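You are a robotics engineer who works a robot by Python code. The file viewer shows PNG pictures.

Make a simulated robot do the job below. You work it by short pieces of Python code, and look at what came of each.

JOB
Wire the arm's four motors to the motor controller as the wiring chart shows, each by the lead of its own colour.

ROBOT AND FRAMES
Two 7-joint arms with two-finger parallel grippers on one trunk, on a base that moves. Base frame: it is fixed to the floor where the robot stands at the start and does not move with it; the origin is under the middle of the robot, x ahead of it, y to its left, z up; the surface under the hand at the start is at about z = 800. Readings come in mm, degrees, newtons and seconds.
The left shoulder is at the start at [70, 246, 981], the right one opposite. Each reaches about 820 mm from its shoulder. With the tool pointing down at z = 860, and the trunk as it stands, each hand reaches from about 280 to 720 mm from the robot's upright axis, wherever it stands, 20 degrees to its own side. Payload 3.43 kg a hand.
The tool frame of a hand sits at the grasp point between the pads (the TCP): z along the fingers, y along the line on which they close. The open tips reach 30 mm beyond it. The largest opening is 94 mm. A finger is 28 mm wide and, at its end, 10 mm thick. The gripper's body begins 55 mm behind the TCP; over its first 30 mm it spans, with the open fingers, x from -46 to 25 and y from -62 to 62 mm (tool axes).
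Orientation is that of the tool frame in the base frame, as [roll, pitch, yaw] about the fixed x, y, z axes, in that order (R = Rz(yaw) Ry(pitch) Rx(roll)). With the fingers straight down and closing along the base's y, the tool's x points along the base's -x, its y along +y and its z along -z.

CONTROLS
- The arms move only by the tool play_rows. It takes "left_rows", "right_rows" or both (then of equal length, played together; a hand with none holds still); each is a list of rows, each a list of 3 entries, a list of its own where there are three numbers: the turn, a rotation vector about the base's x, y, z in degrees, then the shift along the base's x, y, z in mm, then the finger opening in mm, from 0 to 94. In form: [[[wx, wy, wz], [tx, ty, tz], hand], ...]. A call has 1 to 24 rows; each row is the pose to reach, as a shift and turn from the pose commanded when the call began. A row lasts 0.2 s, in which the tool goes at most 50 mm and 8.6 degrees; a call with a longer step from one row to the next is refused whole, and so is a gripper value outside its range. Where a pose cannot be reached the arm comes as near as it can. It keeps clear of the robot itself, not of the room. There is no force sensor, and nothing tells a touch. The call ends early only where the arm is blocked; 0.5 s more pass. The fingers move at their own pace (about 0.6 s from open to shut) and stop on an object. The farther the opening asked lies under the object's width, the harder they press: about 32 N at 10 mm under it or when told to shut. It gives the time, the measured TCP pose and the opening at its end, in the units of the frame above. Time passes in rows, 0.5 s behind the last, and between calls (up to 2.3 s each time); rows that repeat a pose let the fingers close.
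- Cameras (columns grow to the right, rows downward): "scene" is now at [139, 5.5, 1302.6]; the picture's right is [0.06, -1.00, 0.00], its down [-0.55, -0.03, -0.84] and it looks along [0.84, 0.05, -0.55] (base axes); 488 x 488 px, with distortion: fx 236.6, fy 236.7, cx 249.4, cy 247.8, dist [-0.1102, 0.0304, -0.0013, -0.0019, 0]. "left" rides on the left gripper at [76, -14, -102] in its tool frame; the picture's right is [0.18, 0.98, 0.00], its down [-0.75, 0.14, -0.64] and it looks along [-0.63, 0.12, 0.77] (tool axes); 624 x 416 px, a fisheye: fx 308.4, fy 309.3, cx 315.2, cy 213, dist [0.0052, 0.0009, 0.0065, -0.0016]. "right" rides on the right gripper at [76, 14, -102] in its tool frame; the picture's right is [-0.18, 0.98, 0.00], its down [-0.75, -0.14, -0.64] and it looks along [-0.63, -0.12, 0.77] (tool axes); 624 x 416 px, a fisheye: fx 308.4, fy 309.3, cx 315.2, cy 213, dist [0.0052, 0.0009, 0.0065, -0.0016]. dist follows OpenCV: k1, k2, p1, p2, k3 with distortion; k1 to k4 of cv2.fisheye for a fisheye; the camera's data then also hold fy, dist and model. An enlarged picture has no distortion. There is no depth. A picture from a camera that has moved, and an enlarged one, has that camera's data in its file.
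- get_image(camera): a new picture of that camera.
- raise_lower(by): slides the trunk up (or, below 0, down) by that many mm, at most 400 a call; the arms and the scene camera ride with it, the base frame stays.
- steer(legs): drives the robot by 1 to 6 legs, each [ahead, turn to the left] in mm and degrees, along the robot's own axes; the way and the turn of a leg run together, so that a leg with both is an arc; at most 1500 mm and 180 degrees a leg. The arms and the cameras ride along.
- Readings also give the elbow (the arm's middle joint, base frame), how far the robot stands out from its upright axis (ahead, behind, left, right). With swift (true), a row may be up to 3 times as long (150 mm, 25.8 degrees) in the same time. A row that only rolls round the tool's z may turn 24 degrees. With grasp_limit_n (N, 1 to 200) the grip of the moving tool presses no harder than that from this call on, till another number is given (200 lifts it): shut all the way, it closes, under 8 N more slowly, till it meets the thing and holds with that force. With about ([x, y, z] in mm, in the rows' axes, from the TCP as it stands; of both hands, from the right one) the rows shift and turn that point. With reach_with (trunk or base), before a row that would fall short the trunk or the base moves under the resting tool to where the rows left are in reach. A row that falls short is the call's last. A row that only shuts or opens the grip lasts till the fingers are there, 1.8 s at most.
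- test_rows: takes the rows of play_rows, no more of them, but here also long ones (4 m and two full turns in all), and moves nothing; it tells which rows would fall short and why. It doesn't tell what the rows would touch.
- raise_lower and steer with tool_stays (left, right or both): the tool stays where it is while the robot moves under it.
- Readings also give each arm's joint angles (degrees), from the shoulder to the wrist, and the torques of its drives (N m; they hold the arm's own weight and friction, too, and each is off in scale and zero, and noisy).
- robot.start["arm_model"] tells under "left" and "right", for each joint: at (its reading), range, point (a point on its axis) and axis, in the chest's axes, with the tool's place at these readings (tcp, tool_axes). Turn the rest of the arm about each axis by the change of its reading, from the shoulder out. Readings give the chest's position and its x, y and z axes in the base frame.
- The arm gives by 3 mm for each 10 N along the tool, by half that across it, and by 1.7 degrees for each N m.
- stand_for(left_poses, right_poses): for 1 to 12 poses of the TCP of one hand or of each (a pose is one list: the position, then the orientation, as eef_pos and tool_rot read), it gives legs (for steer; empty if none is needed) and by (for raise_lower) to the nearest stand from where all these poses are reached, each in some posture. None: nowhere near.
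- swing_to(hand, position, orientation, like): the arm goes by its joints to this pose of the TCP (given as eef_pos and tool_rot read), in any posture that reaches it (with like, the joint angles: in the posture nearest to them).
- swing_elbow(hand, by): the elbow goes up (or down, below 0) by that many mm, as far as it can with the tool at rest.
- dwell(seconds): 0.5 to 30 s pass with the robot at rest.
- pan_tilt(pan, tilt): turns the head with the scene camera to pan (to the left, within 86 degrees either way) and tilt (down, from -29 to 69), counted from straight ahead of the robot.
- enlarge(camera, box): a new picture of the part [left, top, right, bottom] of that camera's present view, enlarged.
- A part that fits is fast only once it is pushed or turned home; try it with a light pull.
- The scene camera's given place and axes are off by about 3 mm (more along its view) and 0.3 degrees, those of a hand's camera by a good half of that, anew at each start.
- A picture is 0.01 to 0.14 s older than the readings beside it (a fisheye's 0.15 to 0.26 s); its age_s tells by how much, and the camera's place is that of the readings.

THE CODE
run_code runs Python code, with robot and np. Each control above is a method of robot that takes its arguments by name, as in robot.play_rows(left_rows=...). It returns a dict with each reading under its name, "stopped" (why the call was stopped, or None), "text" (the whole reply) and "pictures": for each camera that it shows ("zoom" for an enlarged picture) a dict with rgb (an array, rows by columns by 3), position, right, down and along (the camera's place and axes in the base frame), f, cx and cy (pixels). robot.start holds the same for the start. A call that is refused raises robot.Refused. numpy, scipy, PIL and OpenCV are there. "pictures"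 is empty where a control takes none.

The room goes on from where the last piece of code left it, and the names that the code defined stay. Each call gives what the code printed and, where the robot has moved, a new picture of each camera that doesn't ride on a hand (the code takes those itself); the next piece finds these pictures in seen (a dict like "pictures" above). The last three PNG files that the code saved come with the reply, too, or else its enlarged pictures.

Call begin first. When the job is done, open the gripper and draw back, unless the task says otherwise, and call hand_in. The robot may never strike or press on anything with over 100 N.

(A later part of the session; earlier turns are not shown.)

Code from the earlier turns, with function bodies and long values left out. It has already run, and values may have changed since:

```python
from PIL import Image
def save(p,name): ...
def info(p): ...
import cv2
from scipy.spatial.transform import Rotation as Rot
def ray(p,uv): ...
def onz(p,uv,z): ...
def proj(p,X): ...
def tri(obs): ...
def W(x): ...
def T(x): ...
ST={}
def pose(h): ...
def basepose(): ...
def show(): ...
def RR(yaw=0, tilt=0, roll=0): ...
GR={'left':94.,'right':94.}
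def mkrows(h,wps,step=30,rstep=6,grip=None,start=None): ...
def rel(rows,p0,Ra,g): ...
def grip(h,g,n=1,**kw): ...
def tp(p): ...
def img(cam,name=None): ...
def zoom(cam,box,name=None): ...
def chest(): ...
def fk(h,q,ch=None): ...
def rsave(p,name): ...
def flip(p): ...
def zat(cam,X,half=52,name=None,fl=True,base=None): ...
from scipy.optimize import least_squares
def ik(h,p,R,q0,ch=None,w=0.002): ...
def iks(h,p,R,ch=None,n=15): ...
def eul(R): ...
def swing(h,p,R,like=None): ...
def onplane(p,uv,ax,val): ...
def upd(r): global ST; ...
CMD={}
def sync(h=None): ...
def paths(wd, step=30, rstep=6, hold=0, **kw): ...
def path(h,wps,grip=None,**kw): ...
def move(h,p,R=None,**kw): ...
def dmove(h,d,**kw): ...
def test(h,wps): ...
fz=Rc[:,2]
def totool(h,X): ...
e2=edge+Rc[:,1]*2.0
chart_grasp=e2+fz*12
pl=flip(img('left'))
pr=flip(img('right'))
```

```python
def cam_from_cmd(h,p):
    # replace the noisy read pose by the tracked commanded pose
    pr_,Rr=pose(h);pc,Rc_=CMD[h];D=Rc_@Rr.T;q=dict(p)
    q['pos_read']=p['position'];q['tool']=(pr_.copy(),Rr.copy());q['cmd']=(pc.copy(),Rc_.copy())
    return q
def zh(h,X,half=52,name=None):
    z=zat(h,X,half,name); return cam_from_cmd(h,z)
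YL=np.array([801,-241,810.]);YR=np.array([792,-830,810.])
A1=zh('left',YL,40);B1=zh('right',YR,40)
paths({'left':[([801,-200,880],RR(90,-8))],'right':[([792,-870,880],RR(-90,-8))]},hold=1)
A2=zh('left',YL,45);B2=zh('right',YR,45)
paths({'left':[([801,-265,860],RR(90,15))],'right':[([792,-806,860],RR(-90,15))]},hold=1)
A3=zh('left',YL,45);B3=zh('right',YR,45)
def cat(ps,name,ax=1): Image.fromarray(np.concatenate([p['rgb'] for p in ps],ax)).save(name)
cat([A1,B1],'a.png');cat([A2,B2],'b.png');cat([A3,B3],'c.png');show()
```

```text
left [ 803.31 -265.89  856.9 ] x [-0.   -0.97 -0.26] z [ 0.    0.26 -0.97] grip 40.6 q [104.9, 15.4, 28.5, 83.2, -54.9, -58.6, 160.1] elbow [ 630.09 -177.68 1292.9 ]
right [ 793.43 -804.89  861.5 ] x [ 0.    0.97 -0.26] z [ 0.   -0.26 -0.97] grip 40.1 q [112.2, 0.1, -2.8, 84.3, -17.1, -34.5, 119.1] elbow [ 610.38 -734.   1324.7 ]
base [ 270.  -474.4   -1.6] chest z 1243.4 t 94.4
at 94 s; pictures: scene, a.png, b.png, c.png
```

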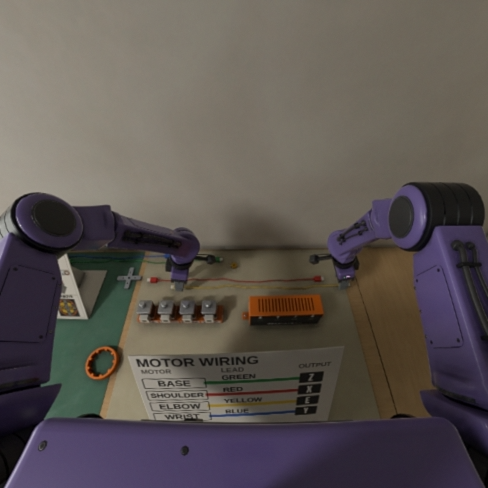

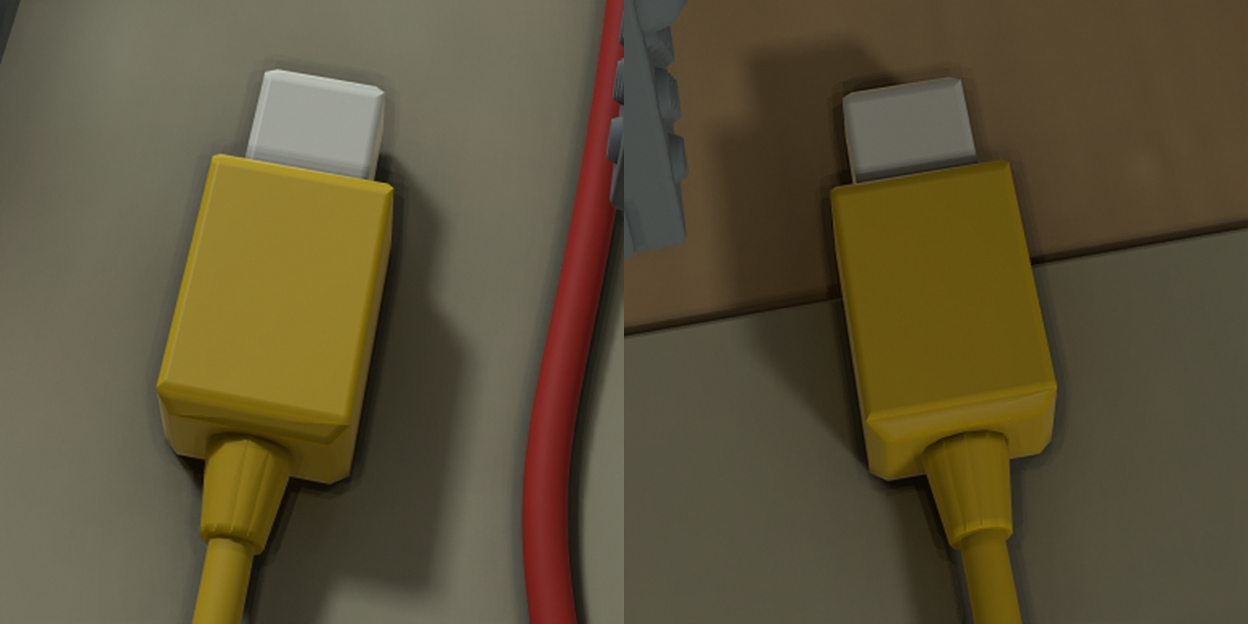

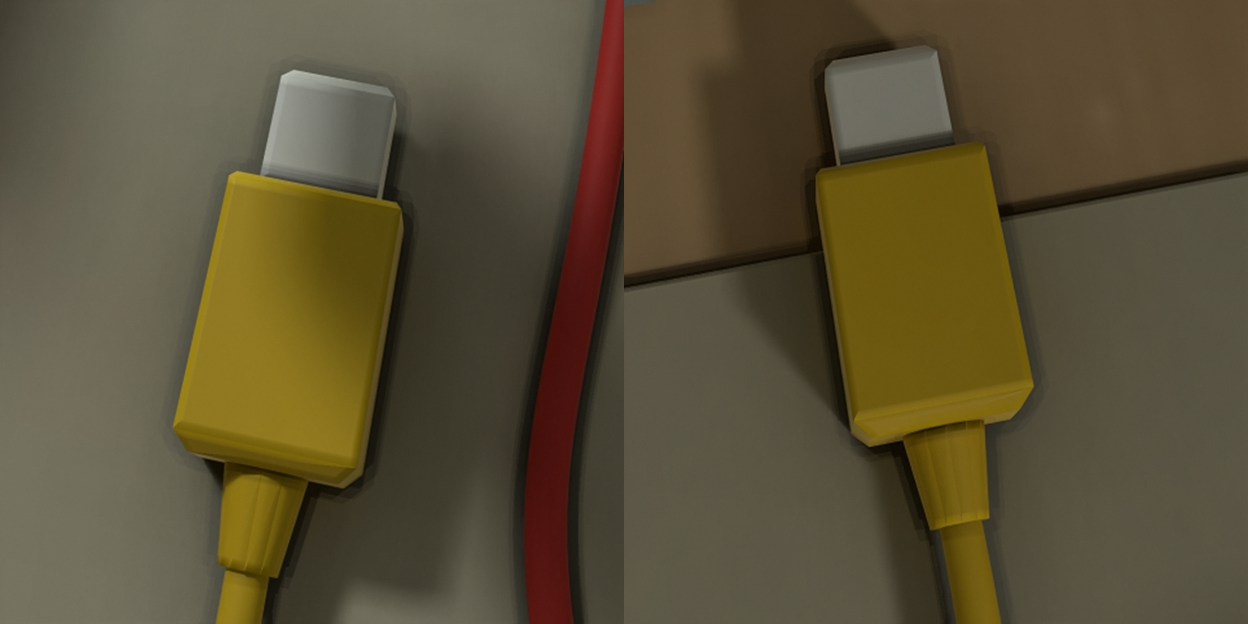

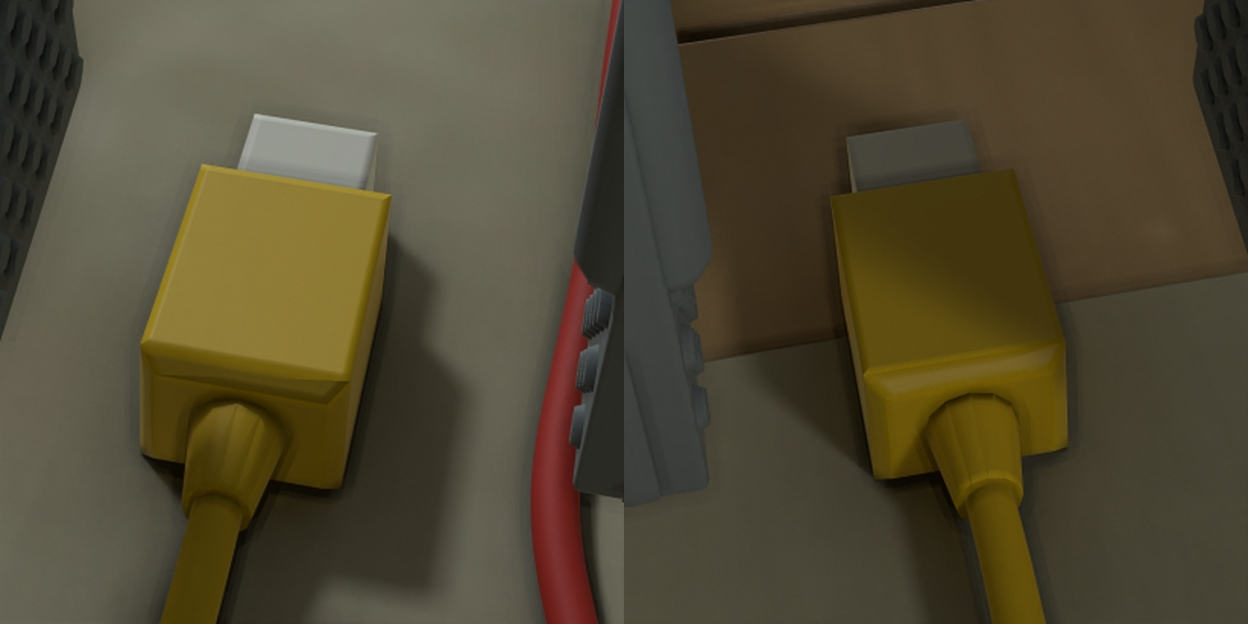

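```python
LP={'FL':[(214,154),(231,170),(203,164)],'FR':[(393,184),(403,203),(391,195)],'RL':[(157,386),(173,432),(141,345)],'RR':[(349,420),(360,470),(349,379)],'tL':[(266,68),(283,68),(254,114)],'tR':[(385,88),(397,90),(377,134)],'bRR':[(347,486),None,(341,490)],'bRL':[(168,457),None,(141,457)]}
RP={'FL':[(208,187),(192,170),(208,197)],'FR':[(384,160),(362,141),(390,169)],'RL':[(243,418),(228,420),(240,372)],'RR':[(433,385),(411,386),(441,340)],'tL':[(220,95),(200,62),(222,137)],'tR':[(337,76),(313,43),(342,119)],'bRR':[(425,452),None,(444,450)],'bRL':[(248,483),None,(251,480)]}
for P,cs in((LP,[A1,A2,A3]),(RP,[B1,B2,B3])):
    for k,v in P.items(): print(k,*tri([(c,uv) for c,uv in zip(cs,v) if uv]))
    for c in cs: 
        print('read-cmd',c['tool'][0]-c['cmd'][0],np.degrees(Rot.from_matrix(c['tool'][1]@c['cmd'][1].T).as_rotvec()),'cam in tool',(c['position']-c['tool'][0])@c['tool'][1], c['along']@c['tool'][1])
```

```text
FL [ 790.41 -233.07  816.8 ] [0.73 0.89 0.71]
FR [ 807.25 -233.05  816.7 ] [0.79 0.92 0.66]
RL [ 790.27 -255.42  817.29] [1.03 1.   0.78]
RR [ 807.12 -255.33  817.35] [1.04 1.15 0.8 ]
tL [ 793.03 -222.25  814.12] [0.76 0.91 0.76]
tR [ 804.71 -222.35  814.13] [0.8  0.95 0.75]
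bRR [ 806.68 -255.16  803.09] [0.1 0.1]
bRL [ 790.05 -255.7   803.51] [0.39 0.39]
read-cmd [ 2.81  0.51 -2.  ] [ 0.   0.3 -0.2] cam in tool [  75.86  -13.18 -104.17] [-0.63  0.12  0.77]
read-cmd [ 1.17  3.62 -3.1 ] [ 0.    0.1  -0.31] cam in tool [  79.03  -13.88 -103.84] [-0.63  0.12  0.77]
read-cmd [ 2.31 -0.89 -3.1 ] [-0.   -0.1  -0.13] cam in tool [  75.7   -13.43 -105.36] [-0.63  0.12  0.77]
FL [ 800.01 -841.94  812.3 ] [0.47 0.91 0.71]
FR [ 783.05 -841.6   812.4 ] [0.51 0.73 0.66]
RL [ 800.38 -819.55  813.23] [0.5  0.99 0.8 ]
RR [ 783.39 -819.27  813.25] [0.44 0.76 0.65]
tL [ 797.32 -852.75  809.67] [0.63 0.94 0.65]
tR [ 785.52 -852.63  809.67] [0.56 0.79 0.61]
bRR [ 783.74 -816.56  803.19] [0.39 0.39]
bRL [ 800.11 -816.75  803.48] [0.28 0.28]
read-cmd [1.47 1.1  0.5 ] [ 0.   0.  -0.1] cam in tool [  76.94   13.39 -101.8 ] [-0.63 -0.12  0.77]
read-cmd [0.98 2.85 0.8 ] [0.1  0.1  0.11] cam in tool [  75.41   14.61 -102.32] [-0.63 -0.12  0.77]
read-cmd [1.43 1.11 1.5 ] [-0.2  -0.19 -0.05] cam in tool [  76.85   14.2  -101.86] [-0.63 -0.12  0.77]
at 94 s; pictures: none, as the robot has not moved
```

```python
for c in (A1,A2,A3,B1,B2,B3):
    Rcam=np.array([c['right'],c['down'],c['along']]).T
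    print((c['position']-c['cmd'][0])@c['cmd'][1], np.round(c['along']@c['cmd'][1],4).tolist(), np.round(c['right']@c['cmd'][1],4).tolist(),np.round(c['along']@c['tool'][1],4).tolist())
# repeat readings with null rows
for i in range(6):
    upd(robot.play_rows(left_rows=[[[0,0,0],[0,0,0],40]]))
    c=img('left');c2=img('right')
    print(pose('left')[0],c['position'],fk('left',ST['left_joint angles'])[0],'|',pose('right')[0],c2['position'])
print(CMD['left'][0],CMD['right'][0])
```

```text
[  75.39  -16.27 -102.1 ] [-0.6329, 0.1194, 0.7649] [-0.1798, -0.9837, 0.0049] [-0.6325, 0.1176, 0.7655]
[  75.08  -14.9  -101.24] [-0.6295, 0.119, 0.7679] [-0.1807, -0.9835, 0.0043] [-0.6288, 0.1203, 0.7682]
[  77.39  -15.38 -102.63] [-0.633, 0.1155, 0.7655] [-0.1819, -0.9833, -0.0021] [-0.6328, 0.1182, 0.7653]
[  78.01   15.   -102.3 ] [-0.6289, -0.1204, 0.7681] [0.1862, -0.9826, -0.0015] [-0.6291, -0.1193, 0.7681]
[  78.19   15.67 -102.82] [-0.6289, -0.1187, 0.7684] [0.1835, -0.983, -0.0018] [-0.63, -0.1182, 0.7675]
[  77.86   15.45 -103.37] [-0.6317, -0.1189, 0.766] [0.1855, -0.9826, 0.0005] [-0.6292, -0.1202, 0.7678]
[ 803.68 -265.5   856.6 ] [ 816.75 -365.92  938.9 ] [ 803.31 -264.68  856.91] | [ 794.81 -804.36  861.7 ] [ 808.23 -704.24  939.7 ]
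[ 803.48 -265.74  856.9 ] [ 816.49 -366.03  939.2 ] [ 803.88 -265.14  857.95] | [ 794.65 -804.51  861.8 ] [ 808.03 -704.48  939.9 ]
[ 803.55 -265.56  856.8 ] [ 816.66 -365.88  939.1 ] [ 803.98 -265.05  857.87] | [ 794.78 -804.45  861.8 ] [ 808.16 -704.42  939.8 ]
[ 803.55 -265.56  856.8 ] [ 816.53 -365.94  939.1 ] [ 803.9  -265.08  857.92] | [ 794.74 -804.55  861.8 ] [ 808.12 -704.52  939.8 ]
[ 803.55 -265.56  856.8 ] [ 816.66 -365.88  939.1 ] [ 803.98 -265.05  857.87] | [ 794.78 -804.45  861.8 ] [ 808.16 -704.42  939.8 ]
[ 803.55 -265.56  856.8 ] [ 816.53 -365.94  939.1 ] [ 803.98 -265.05  857.87] | [ 794.74 -804.55  861.8 ] [ 808.12 -704.52  939.8 ]
[ 801. -265.  860.] [ 792. -806.  860.]
at 96 s; pictures: scene
```

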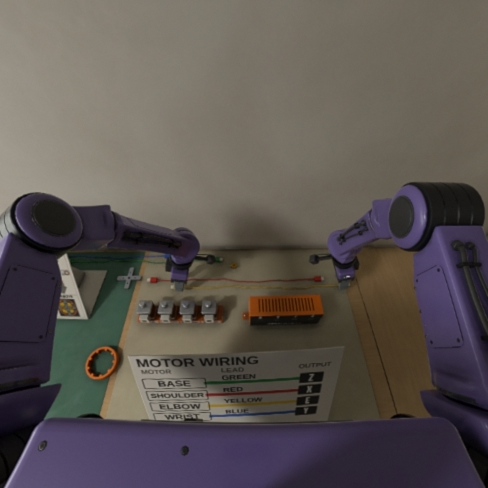

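```python
paths({'left':[([801,-243,880],RR(90,0))],'right':[([792,-828,880],RR(-90,0))]},hold=1)
FT={}
def both_grip(g):
    GR['left']=GR['right']=g
    upd(robot.play_rows(left_rows=[[[0,0,0],[0,0,0],g]]*3,right_rows=[[[0,0,0],[0,0,0],g]]*3))
for g in (80,16):
    both_grip(g)
    for h in('left','right'):
        p,R=CMD[h]
        for s in (1,-1):
            z=zh(h,p+R@np.array([10,s*g/2,26]),26); z['g']=ST[h+'_grip_width']
            z['rgb']=np.clip((z['rgb']/255.)**0.6*255,0,255).astype(np.uint8)
            FT[h,g,s]=z
for h,n in(('left','a.png'),('right','b.png')):
    Image.fromarray(np.vstack([np.hstack([FT[h,g,s]['rgb'] for s in(1,-1)]) for g in(80,16)])).save(n)
print({k:v['g'] for k,v in FT.items()})
```

```text
{('left', 80, 1): 80.4, ('left', 80, -1): 80.4, ('right', 80, 1): 80.4, ('right', 80, -1): 80.4, ('left', 16, 1): 16.0, ('left', 16, -1): 16.0, ('right', 16, 1): 16.2, ('right', 16, -1): 16.2}
at 101 s; pictures: scene, a.png, b.png
```

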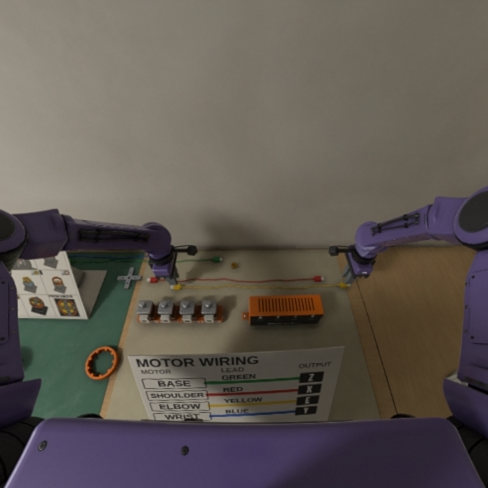

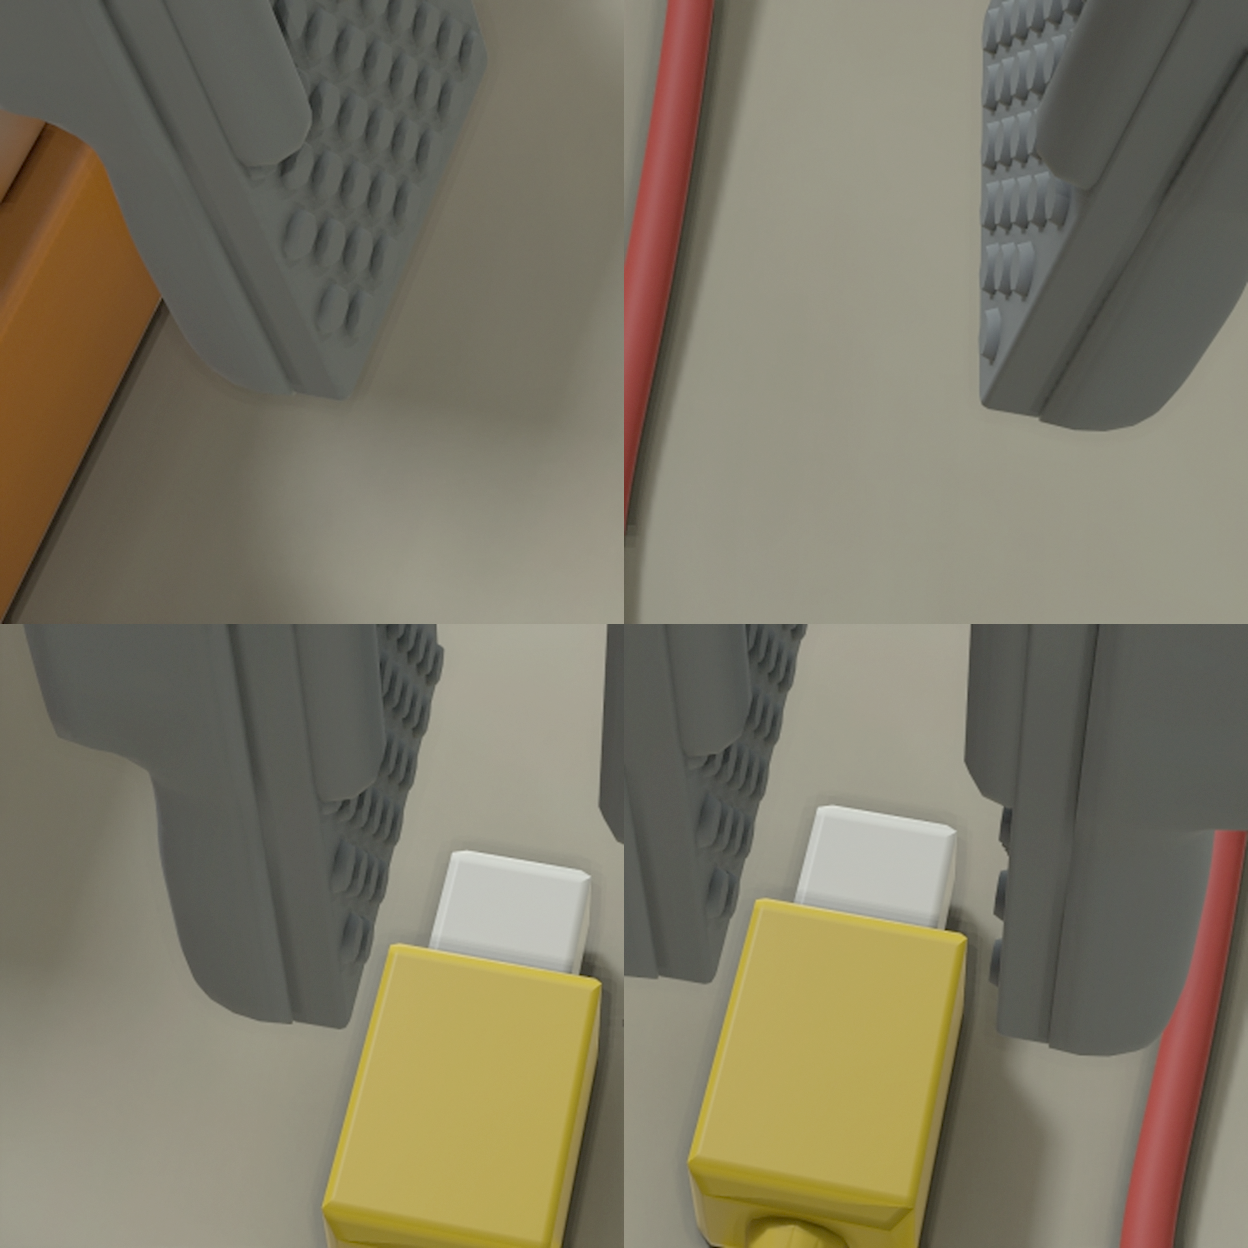

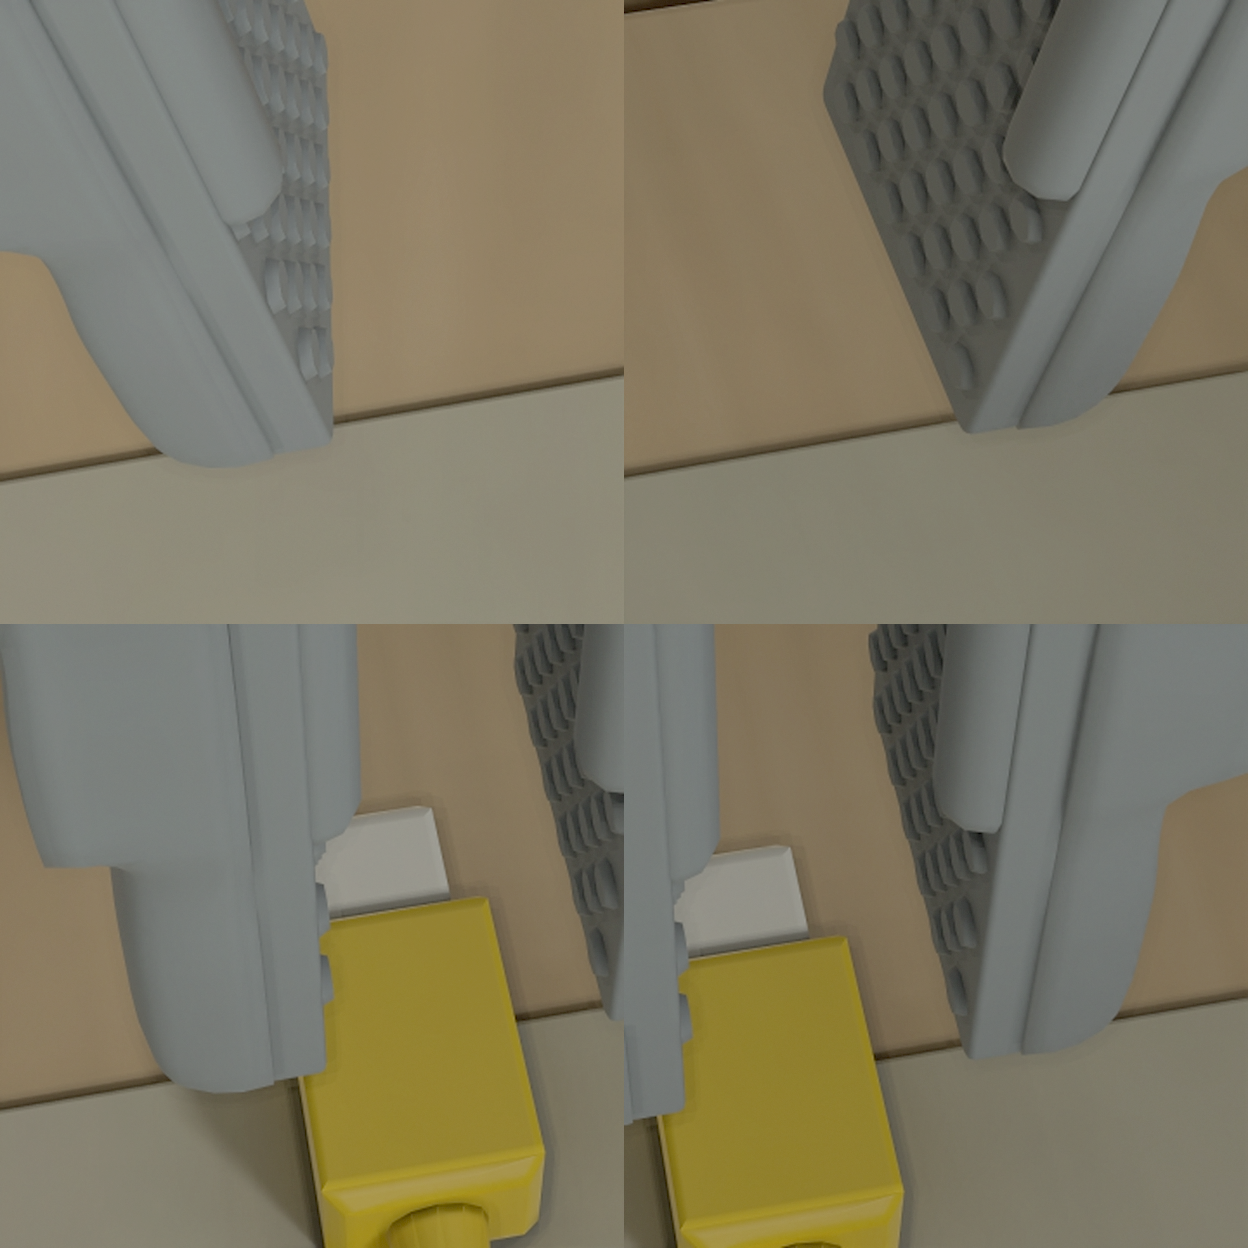

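```python
obs={'left':{(80,1):(348,400),(80,-1):(358,405),(16,1):(345,405),(16,-1):(373,407)},'right':{(80,1):(333,442),(80,-1):(343,433),(16,1):(325,447),(16,-1):(347,435)}}
for h in obs:
    pc,Rc_=CMD[h]
    def f(x):
        out=[]
        Y=np.array([x[4],1,x[5]]);Y/=np.linalg.norm(Y)
        for (g,s),uv in obs[h].items():
            z=FT[h,g,s];P=x[:3]+s*(z['g']/2+x[3])*Y
            out+=list(proj(z,pc+Rc_@P)-uv)
        return out
    s_=least_squares(f,[14,0,30,0,0,0]);print(h,s_.x,np.degrees(s_.x[4:]),s_.fun)
    z=FT[h,80,1];print(' cam in cmd',(z['position']-pc)@Rc_,' tool read in cmd',(z['tool'][0]-pc)@Rc_)
    s=1 if h=='left' else -1; z=FT[h,80,s]; d=ray(z,(487,62) if h=='left' else (199,97))@Rc_;o=(z['position']-pc)@Rc_
    yy=s_.x[1]+s*(40.2+s_.x[3]);print(' far corner',o+d*(yy-o[1])/d[1],o+d*(s_.x[2]-o[2])/d[2])
```

```text
left [13.21 -3.41 31.56  1.    0.01 -0.02] [ 0.72 -1.06] [ 0.2  -1.11  0.26 -1.58 -0.02  0.11 -0.44  2.59]
 cam in cmd [  76.18  -16.93 -101.8 ]  tool read in cmd [-0.19 -2.26  3.4 ]
 far corner [-13.15  37.79  30.62] [-13.78  38.18  31.56]
right [15.77 -0.58 32.71  0.99 -0.01  0.01] [-0.54  0.78] [ 0.12  0.68  0.08  0.45 -0.2  -1.15  0.    0.01]
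 cam in cmd [  78.7    14.62 -101.6 ]  tool read in cmd [0.21 2.09 2.2 ]
 far corner [-11.17 -41.76  32.45] [-11.34 -41.87  32.71]
at 101 s; pictures: none, as the robot has not moved
```

```python
def plugpts(d):
    Wd,L,H,n,w,hn=d
    return {'FL':[0,Wd/2,H/2],'FR':[0,-Wd/2,H/2],'RL':[-L,Wd/2,H/2],'RR':[-L,-Wd/2,H/2],'tL':[n,w/2,hn/2],'tR':[n,-w/2,hn/2],'bRR':[-L,-Wd/2,-H/2],'bRL':[-L,Wd/2,-H/2]}
def f(x):
    d=x[:6];M=plugpts(d);out=[];k=18
    for j,(P,cs) in enumerate(((LP,[A1,A2,A3]),(RP,[B1,B2,B3]))):
        t=x[6+6*j:9+6*j];R=Rot.from_euler('xyz',x[9+6*j:12+6*j],degrees=True).as_matrix()
        for i,c in enumerate(cs):
            dp=x[k:k+3];k+=3;out+=list(dp/0.6)
            for nm,v in P.items():
                if v[i]: out+=list((proj(c,t+R@np.array(M[nm])+dp)-v[i])/(2 if nm[0]!='b' else 4))
    return out
x0=np.r_[17,22,12,11,12,8, 799,-233,809,0,0,90, 791.5,-842,809,0,0,-90,np.zeros(18)]
s_=least_squares(f,x0);print(s_.x[:6],s_.x[6:12],s_.x[12:18],s_.x[18:].reshape(-1,3),np.std(s_.fun))
```

```text
[16.88 22.48 13.31 10.87 11.73  9.24] [ 798.84 -233.23  809.75   -0.48    2.38   89.79] [ 791.61 -841.36  806.01    0.15    2.76  -90.85] [[-0.24  0.87  0.05]
 [ 0.85 -0.51 -0.04]
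 [-0.61 -0.36 -0.01]
 [-0.13  0.48 -0.24]
 [ 0.77 -0.39  0.23]
 [-0.65 -0.09  0.01]] 0.6095281753680367
at 101 s; pictures: none, as the robot has not moved
```

```python
PD=[17,22.5,13.2,11,11.9,9.1]
OFF={'left':np.array([76.2,-13.5,-103.1]),'right':np.array([76.5,15.2,-104.2])}
def camtool(h,c):
    R=c['cmd'][1]; return c['position']-R@OFF[h],R
def box(x0,x1,w,hh):
    c=np.array([[x,y,z] for x in(x0,x1) for y in(-w/2,w/2) for z in(-hh/2,hh/2)])
    return [(c[i],c[j]) for i in range(8) for j in range(i+1,8) if (c[i]!=c[j]).sum()==1]
def drawl(im,c,segs,col):
    for a,b in segs:
        u=proj(c,[a,b])
        if np.abs(u).max()<5000: cv2.line(im,tuple(np.round(u[0]*8).astype(int).tolist()),tuple(np.round(u[1]*8).astype(int).tolist()),col,1,cv2.LINE_AA,3)
def gam(rgb,g=0.7): return np.ascontiguousarray(np.clip((rgb/255.)**g*255,0,255).astype(np.uint8))
def over(c,plugs=(),segs=(),g=0.7):
    im=gam(c['rgb'],g)
    for t,R in plugs: drawl(im,c,[(t+R@a,t+R@b) for a,b in box(-PD[1],0,PD[0],PD[2])+box(0,PD[3],PD[4],PD[5])],(255,0,255))
    drawl(im,c,segs,(0,255,255))
    return {'rgb':im}
def Rz(a): return Rot.from_euler('z',a,degrees=True).as_matrix()
def goto_cam(h,c,pt,Rt,**kw):
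    # bring the camera-derived tool frame of picture c to (pt,Rt)
    p,R=camtool(h,c); return (c['cmd'][0]+(pt-p),Rt)
def grasp_pose(t,yaw,back=16,below=3.5):
    return t+Rz(yaw)@np.array([-back,0,30-below]),RR(yaw)
PL=(np.array([798.84,-233.23,809.5]),89.8);PR=(np.array([791.61,-841.36,807]),-90.85)
both_grip(26)
cl=zh('left',PL[0]);cr=zh('right',PR[0])
gl=goto_cam('left',cl,*grasp_pose(*PL));gr=goto_cam('right',cr,*grasp_pose(*PR));print(gl[0],gr[0])
up=np.array([0,0,16.])
paths({'left':[(gl[0]+up,gl[1])],'right':[(gr[0]+up,gr[1])]},step=15,hold=1)
cl=zh('left',PL[0]+[0,-10,0],60);cr=zh('right',PR[0]+[0,10,0],60)
cat([over(cl,[(PL[0],Rz(PL[1]))]),over(cr,[(PR[0],Rz(PR[1]))])],'a.png')
print(camtool('left',cl)[0]-grasp_pose(*PL)[0],camtool('right',cr)[0]-grasp_pose(*PR)[0])
```

```text
[ 795.8 -249.2  837. ] [ 791.83 -826.04  835.  ]
[-1.49 -1.46 15.3 ] [-1.78  1.16 16.2 ]
at 103 s; pictures: scene, a.png
```

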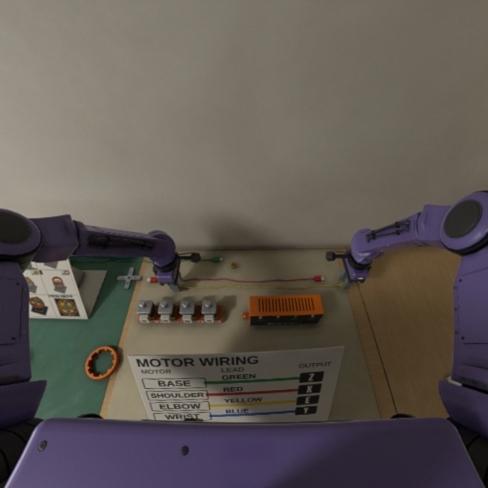

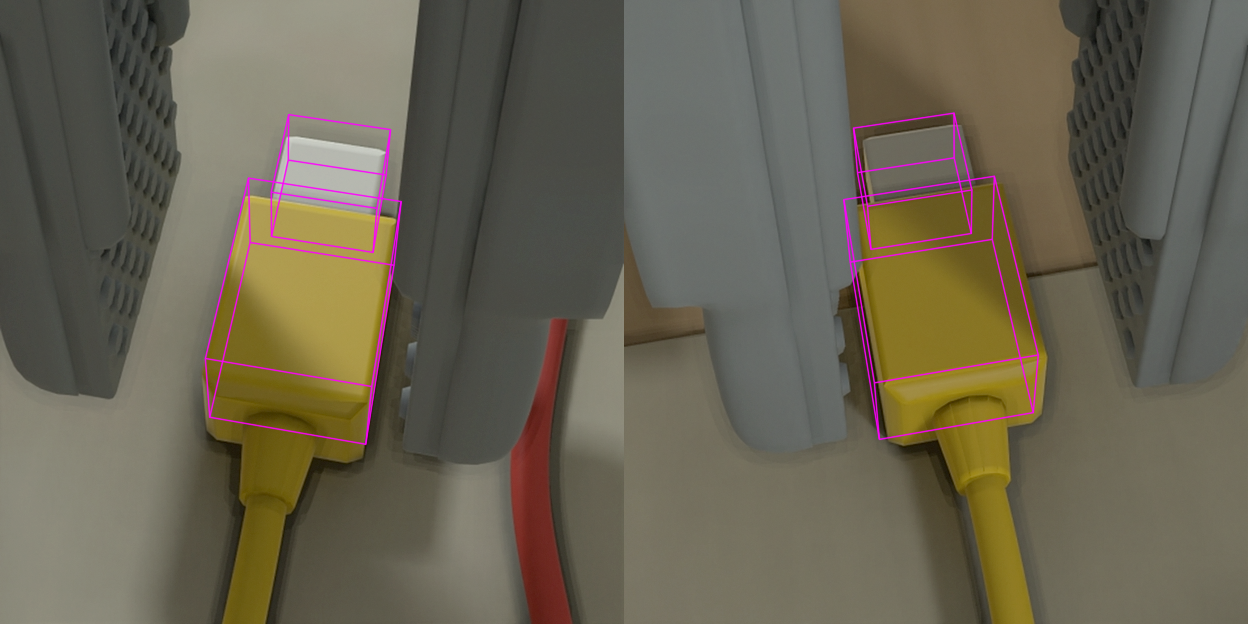

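```python
def fitplug(c,pts,t0,R0_,sig_t=(50,50,50),sig_r=(2,2,20)):
    M=plugpts(PD)
    def f(x):
        R=R0_@Rot.from_rotvec(np.radians(x[3:])).as_matrix();out=[]
        for k,uv in pts.items(): out+=list((proj(c,t0+x[:3]+R@np.array(M[k]))-uv)/(1.5 if k[0]!='b' else 4))
        return np.r_[out,x[:3]/np.array(sig_t),x[3:]/np.array(sig_r)]
    s=least_squares(f,np.zeros(6));R=R0_@Rot.from_rotvec(np.radians(s.x[3:])).as_matrix()
    print('fit',t0+s.x[:3],Rot.from_matrix(R).as_euler('xyz',degrees=True),'rms',np.std(s.fun[:-6]).round(2))
    return t0+s.x[:3],R
tl,Rl=fitplug(cl,{'FL':(247,196),'FR':(397,218),'RL':(203,378),'RR':(368,403),'tL':(284,135),'tR':(387,150),'bRR':(362,464),'bRL':(207,438)},PL[0],Rz(PL[1]))
tr,Rr=fitplug(cr,{'FR':(370,182),'RL':(260,386),'RR':(423,353),'tL':(239,137),'tR':(337,124),'bRL':(265,447),'bRR':(418,421)},PR[0],Rz(PR[1]))
print(camtool('left',cl)[0],camtool('right',cr)[0],CMD['left'][0],CMD['right'][0],pose('left')[0],pose('right')[0])
```

```text
fit [ 798.8  -234.59  807.49] [-0.55  1.14 90.01] rms 0.65
fit [ 790.64 -841.8   804.25] [ -0.87   1.94 -90.37] rms 1.39
[ 797.29 -250.69  851.3 ] [ 790.07 -824.2   849.7 ] [ 795.8 -249.2  853. ] [ 791.83 -826.04  851.  ] [ 797.37 -248.57  850.9 ] [ 792.39 -824.98  853.5 ]
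at 103 s; pictures: none, as the robot has not moved
```

```python
def yawof(R): return np.degrees(np.arctan2(R[1,0],R[0,0]))
gl=goto_cam('left',cl,*grasp_pose(tl,yawof(Rl)));gr=goto_cam('right',cr,*grasp_pose(tr+[0,0,0.5],yawof(Rr)));print(gl[0],gr[0])
both_grip(23)
paths({'left':[(gl[0]+up*0.8,gl[1]),gl],'right':[(gr[0]+up*0.8,gr[1]),gr]},step=5,hold=1)
cl=zh('left',tl+[0,-10,0],60);cr=zh('right',tr+[0,10,0],60)
cat([over(cl),over(cr)],'a.png')
```

```text
[ 797.31 -249.1   835.69] [ 792.5  -827.65  832.55]
at 106 s; pictures: scene, a.png
```

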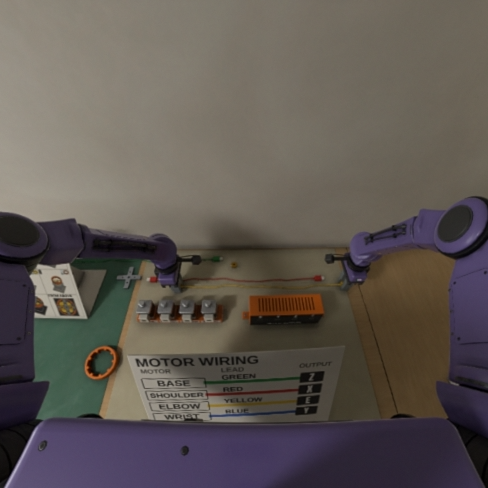

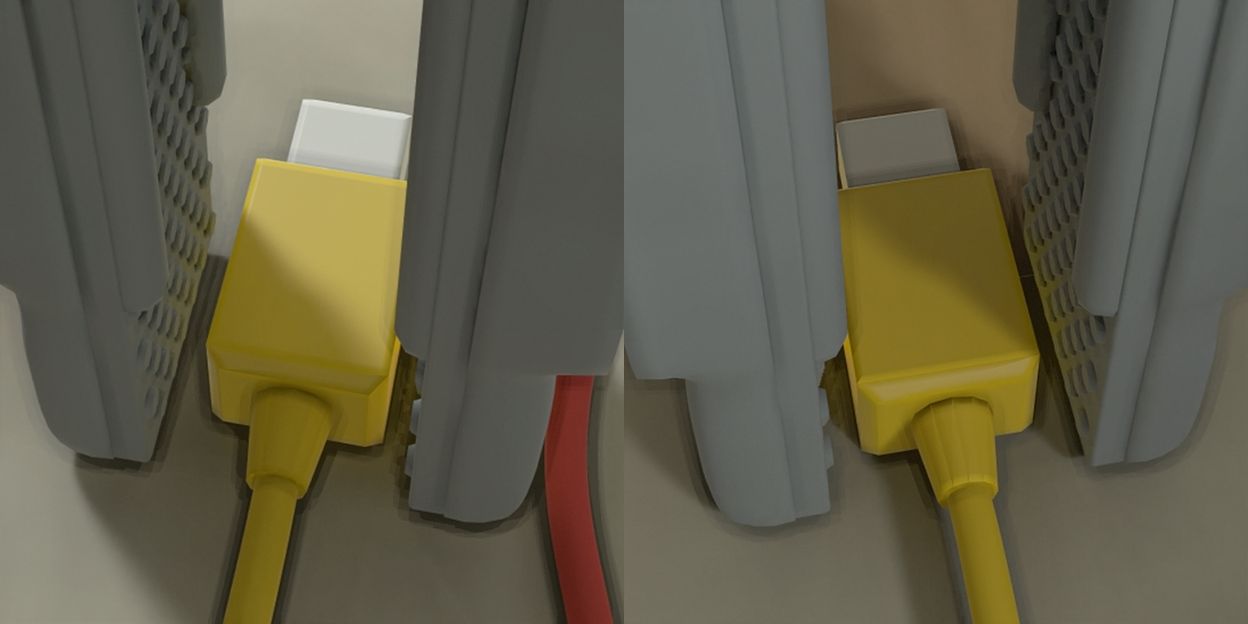

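```python
GR['left']=GR['right']=0
upd(robot.play_rows(left_rows=[[[0,0,0],[0,0,0],0]]*6,right_rows=[[[0,0,0],[0,0,0],0]]*6,grasp_limit_n=32))
print(ST['left_grip_width'],ST['right_grip_width'])
paths({'left':[(CMD['left'][0]+[0,-3,25],None)],'right':[(CMD['right'][0]+[0,3,25],None)]},step=8,hold=1)
def inhand(h,name=None,half=45):
    p,R=CMD[h]; return zh(h,p+R@np.array([-10,0,24]),half)
cl=inhand('left');cr=inhand('right')
cat([over(cl),over(cr)],'a.png');show()
```

```text
15.9 15.7
left [ 800.08 -252.09  859.2 ] x [ 0. -1.  0.] z [ 0.  0. -1.] grip 15.9 q [105.8, 29.3, 32.3, 87.9, -54.1, -49.8, 146.0] elbow [ 606.33 -113.66 1285.4 ]
right [ 794.2  -824.18  858.7 ] x [0. 1. 0.] z [ 0. -0. -1.] grip 15.7 q [112.8, 18.7, 5.0, 82.7, -13.8, -36.2, 102.5] elbow [ 595.12 -823.11 1318.2 ]
base [ 270.  -474.4   -1.6] chest z 1240.1 t 108.4
at 108 s; pictures: scene, a.png
```

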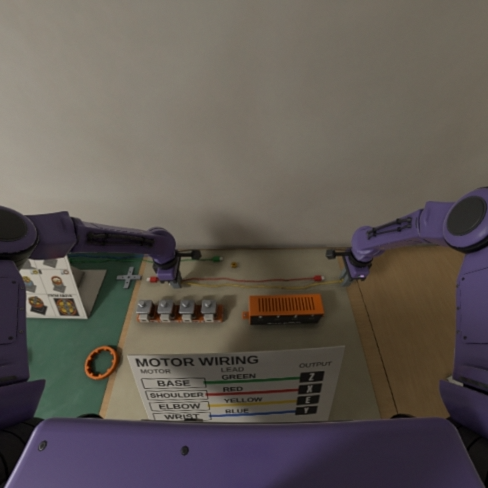

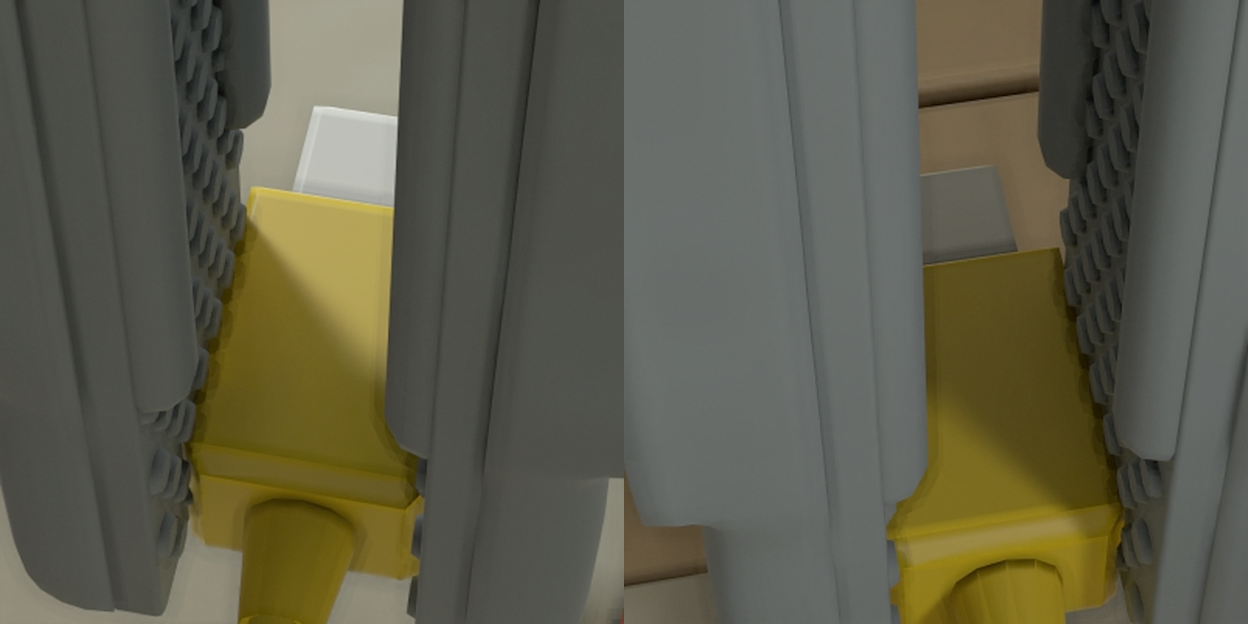

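```python
CH={'du':-70}
def chart_pts():
    s=np.linspace(0,1,27)[:,None,None];t=np.linspace(0,1,43)[None,:,None]
    BL=np.array([424+CH['du'],-250,802.]);BR=np.array([432+CH['du'],-676,802.]);up_=np.array([154,2,258.])
    P=(BL+(BR-BL)*t+up_*s).reshape(-1,3)
    BL=np.array([683,38,802.]);BR=np.array([683,480,802.]);up_=np.array([136,0,273.])
    return P,(BL+(BR-BL)*t+up_*s).reshape(-1,3)
def segd(P,a,b):
    d=b-a;t=np.clip((P-a)@d/max(d@d,1e-9),0,1);return np.linalg.norm(P-a-t[:,None]*d,axis=1).min()
def caps(h,q):
    p,R,pts,_=fk(h,q);sy=-14 if h=='left' else 14
    return {'upper':(pts[1],pts[3],58),'fore':(pts[3],pts[5],50),'wrist':(pts[5],p+R@[0,0,-110],48),'body':(p+R@[0,-40,-80],p+R@[0,40,-80],28),'cam':(p+R@[80,sy,-108],p+R@[40,0,-135],24)}
def clear(h,q=None):
    q=ST[h+'_joint angles'] if q is None else q
    P,G=chart_pts();c=caps(h,q)
    return 'chart',{k:round(segd(P,a,b)-r) for k,(a,b,r) in c.items()},'gear',min(round(segd(G,a,b)-r) for a,b,r in c.values())
ok=paths({'left':[([797,-262,930],RR(90)),([790,-280,1070],RR(85))],'right':[([792,-815,930],RR(-90)),([790,-795,1070],RR(-85))]},step=20,hold=2);show()
z3=zoom('scene',[125,190,375,440],'c.png')
print(clear('left'),clear('right'))
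```

```text
left [ 792.17 -279.7  1068.2 ] x [-0.09 -1.    0.  ] z [-0. -0. -1.] grip 15.9 q [132.2, 34.5, 37.6, 100.0, -36.2, -74.8, 149.0] elbow [ 547.96  -90.48 1392.2 ]
right [ 791.87 -793.14 1072.1 ] x [-0.09  1.   -0.  ] z [ 0. -0. -1.] grip 15.6 q [144.6, 18.2, 5.3, 95.9, -7.5, -59.3, 108.2] elbow [ 512.63 -818.15 1449.5 ]
base [ 270.1 -474.5   -1.5] chest z 1243.1 t 111.5
('chart', {'upper': 186, 'fore': 268, 'wrist': 259, 'body': 232, 'cam': 288}, 'gear', 287) ('chart', {'upper': 205, 'fore': 296, 'wrist': 277, 'body': 254, 'cam': 286}, 'gear', 734)
at 111 s; pictures: scene, c.png
```

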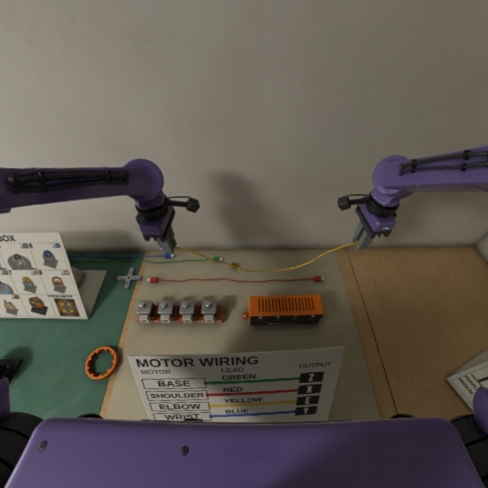

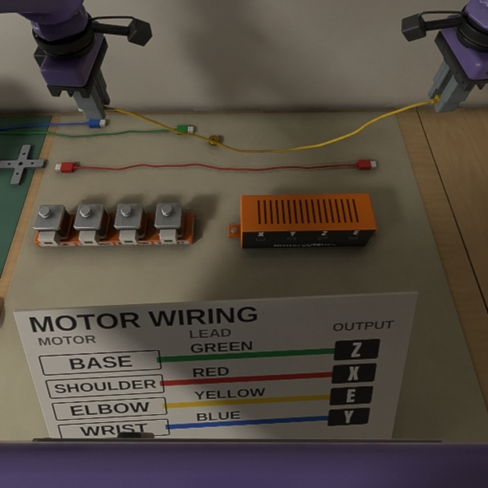

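```python
YAW=-0.7
ok=paths({'left':[([650,-280,1070],RR(70)),([645,-304,1050],RR(YAW))],'right':[([650,-785,1070],RR(-70)),([645,-681,1050],RR(YAW))]},step=20,rstep=5,hold=2);show()
z3=zoom('scene',[125,190,375,440],'c.png')
print(clear('left'),clear('right'))
pl=flip(img('left'));pr=flip(img('right'));cat([pl,pr],'a.png')
```

```text
left [ 648.34 -305.11 1049.  ] x [-1.    0.01 -0.  ] z [ 0. -0. -1.] grip 15.8 q [132.7, 51.6, 45.3, 132.3, -53.9, -79.4, 91.3] elbow [ 513.12  -24.62 1359.8 ]
right [ 645.45 -680.89 1050.2 ] x [-1.    0.01  0.  ] z [-0. -0. -1.] grip 15.7 q [153.9, 28.2, 21.5, 130.9, -38.3, -52.3, 64.8] elbow [ 470.16 -855.2  1466.2 ]
base [ 270.1 -474.5   -1.5] chest z 1243.5 t 117.0
('chart', {'upper': 186, 'fore': 176, 'wrist': 123, 'body': 126, 'cam': 89}, 'gear', 321) ('chart', {'upper': 205, 'fore': 173, 'wrist': 117, 'body': 121, 'cam': 87}, 'gear', 672)
at 117 s; pictures: scene, c.png, a.png
```

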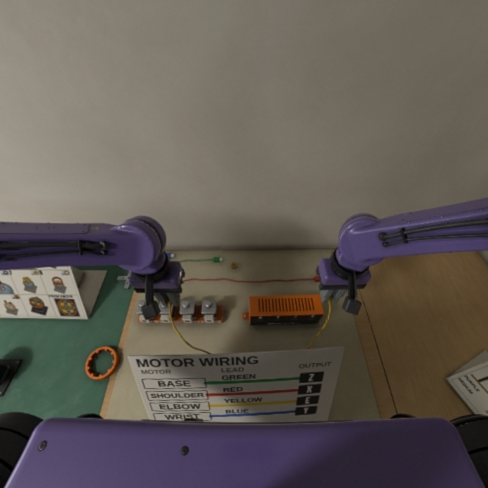

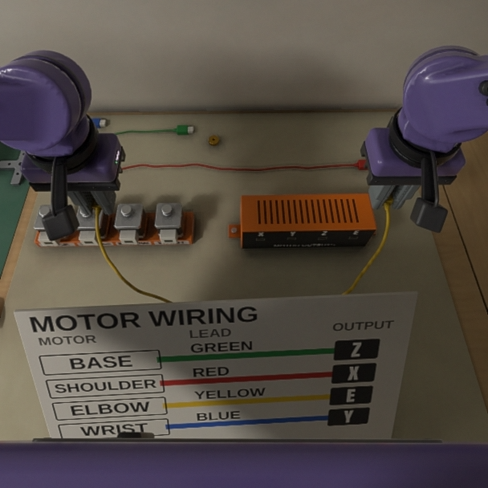

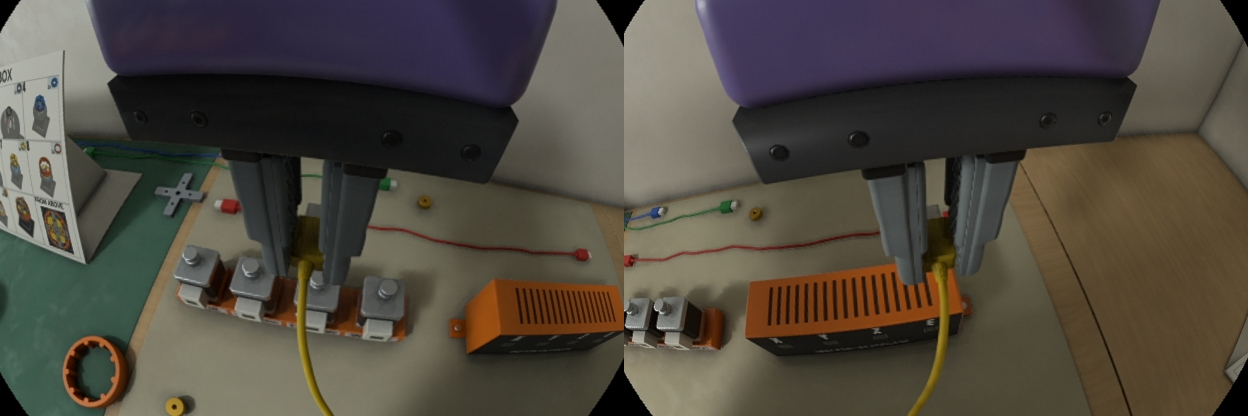

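```python
ok=paths({'left':[([632,-304,935],RR(YAW))],'right':[([632,-681,935],RR(YAW))]},step=15,hold=1);show()
print(clear('left'),clear('right'))
SE=np.array([660.5,-304,848.7]);CE=np.array([657.3,-681,849])
E1=zh('left',SE,60);F1=zh('right',CE,60)
cat([over(E1),over(F1)],'a.png')
ok=paths({'left':[([618,-304,900],RR(YAW))],'right':[([618,-681,900],RR(YAW))]},step=10,hold=1)
print(clear('left'),clear('right'))
E2=zh('left',SE,60);F2=zh('right',CE,60)
cat([over(E2),over(F2)],'b.png')
z3=zoom('scene',[125,230,375,400],'c.png')
```

```text
left [ 636.15 -303.91  933.2 ] x [-1.    0.01 -0.  ] z [ 0.  0. -1.] grip 15.8 q [115.7, 46.6, 39.9, 130.0, -78.5, -65.0, 96.2] elbow [ 552.24  -41.84 1317.4 ]
right [ 632.97 -679.05  937.3 ] x [-1.    0.01  0.  ] z [-0. -0. -1.] grip 15.7 q [136.2, 16.4, 16.3, 128.9, -60.7, -28.9, 73.5] elbow [ 547.25 -804.66 1427.7 ]
base [ 270.1 -474.5   -1.5] chest z 1243.5 t 119.1
('chart', {'upper': 180, 'fore': 90, 'wrist': 77, 'body': 104, 'cam': 24}, 'gear', 290) ('chart', {'upper': 207, 'fore': 85, 'wrist': 69, 'body': 96, 'cam': 16}, 'gear', 664)
('chart', {'upper': 176, 'fore': 64, 'wrist': 62, 'body': 107, 'cam': 28}, 'gear', 279) ('chart', {'upper': 205, 'fore': 59, 'wrist': 56, 'body': 101, 'cam': 23}, 'gear', 663)
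at 120 s; pictures: scene, a.png, b.png, c.png
```

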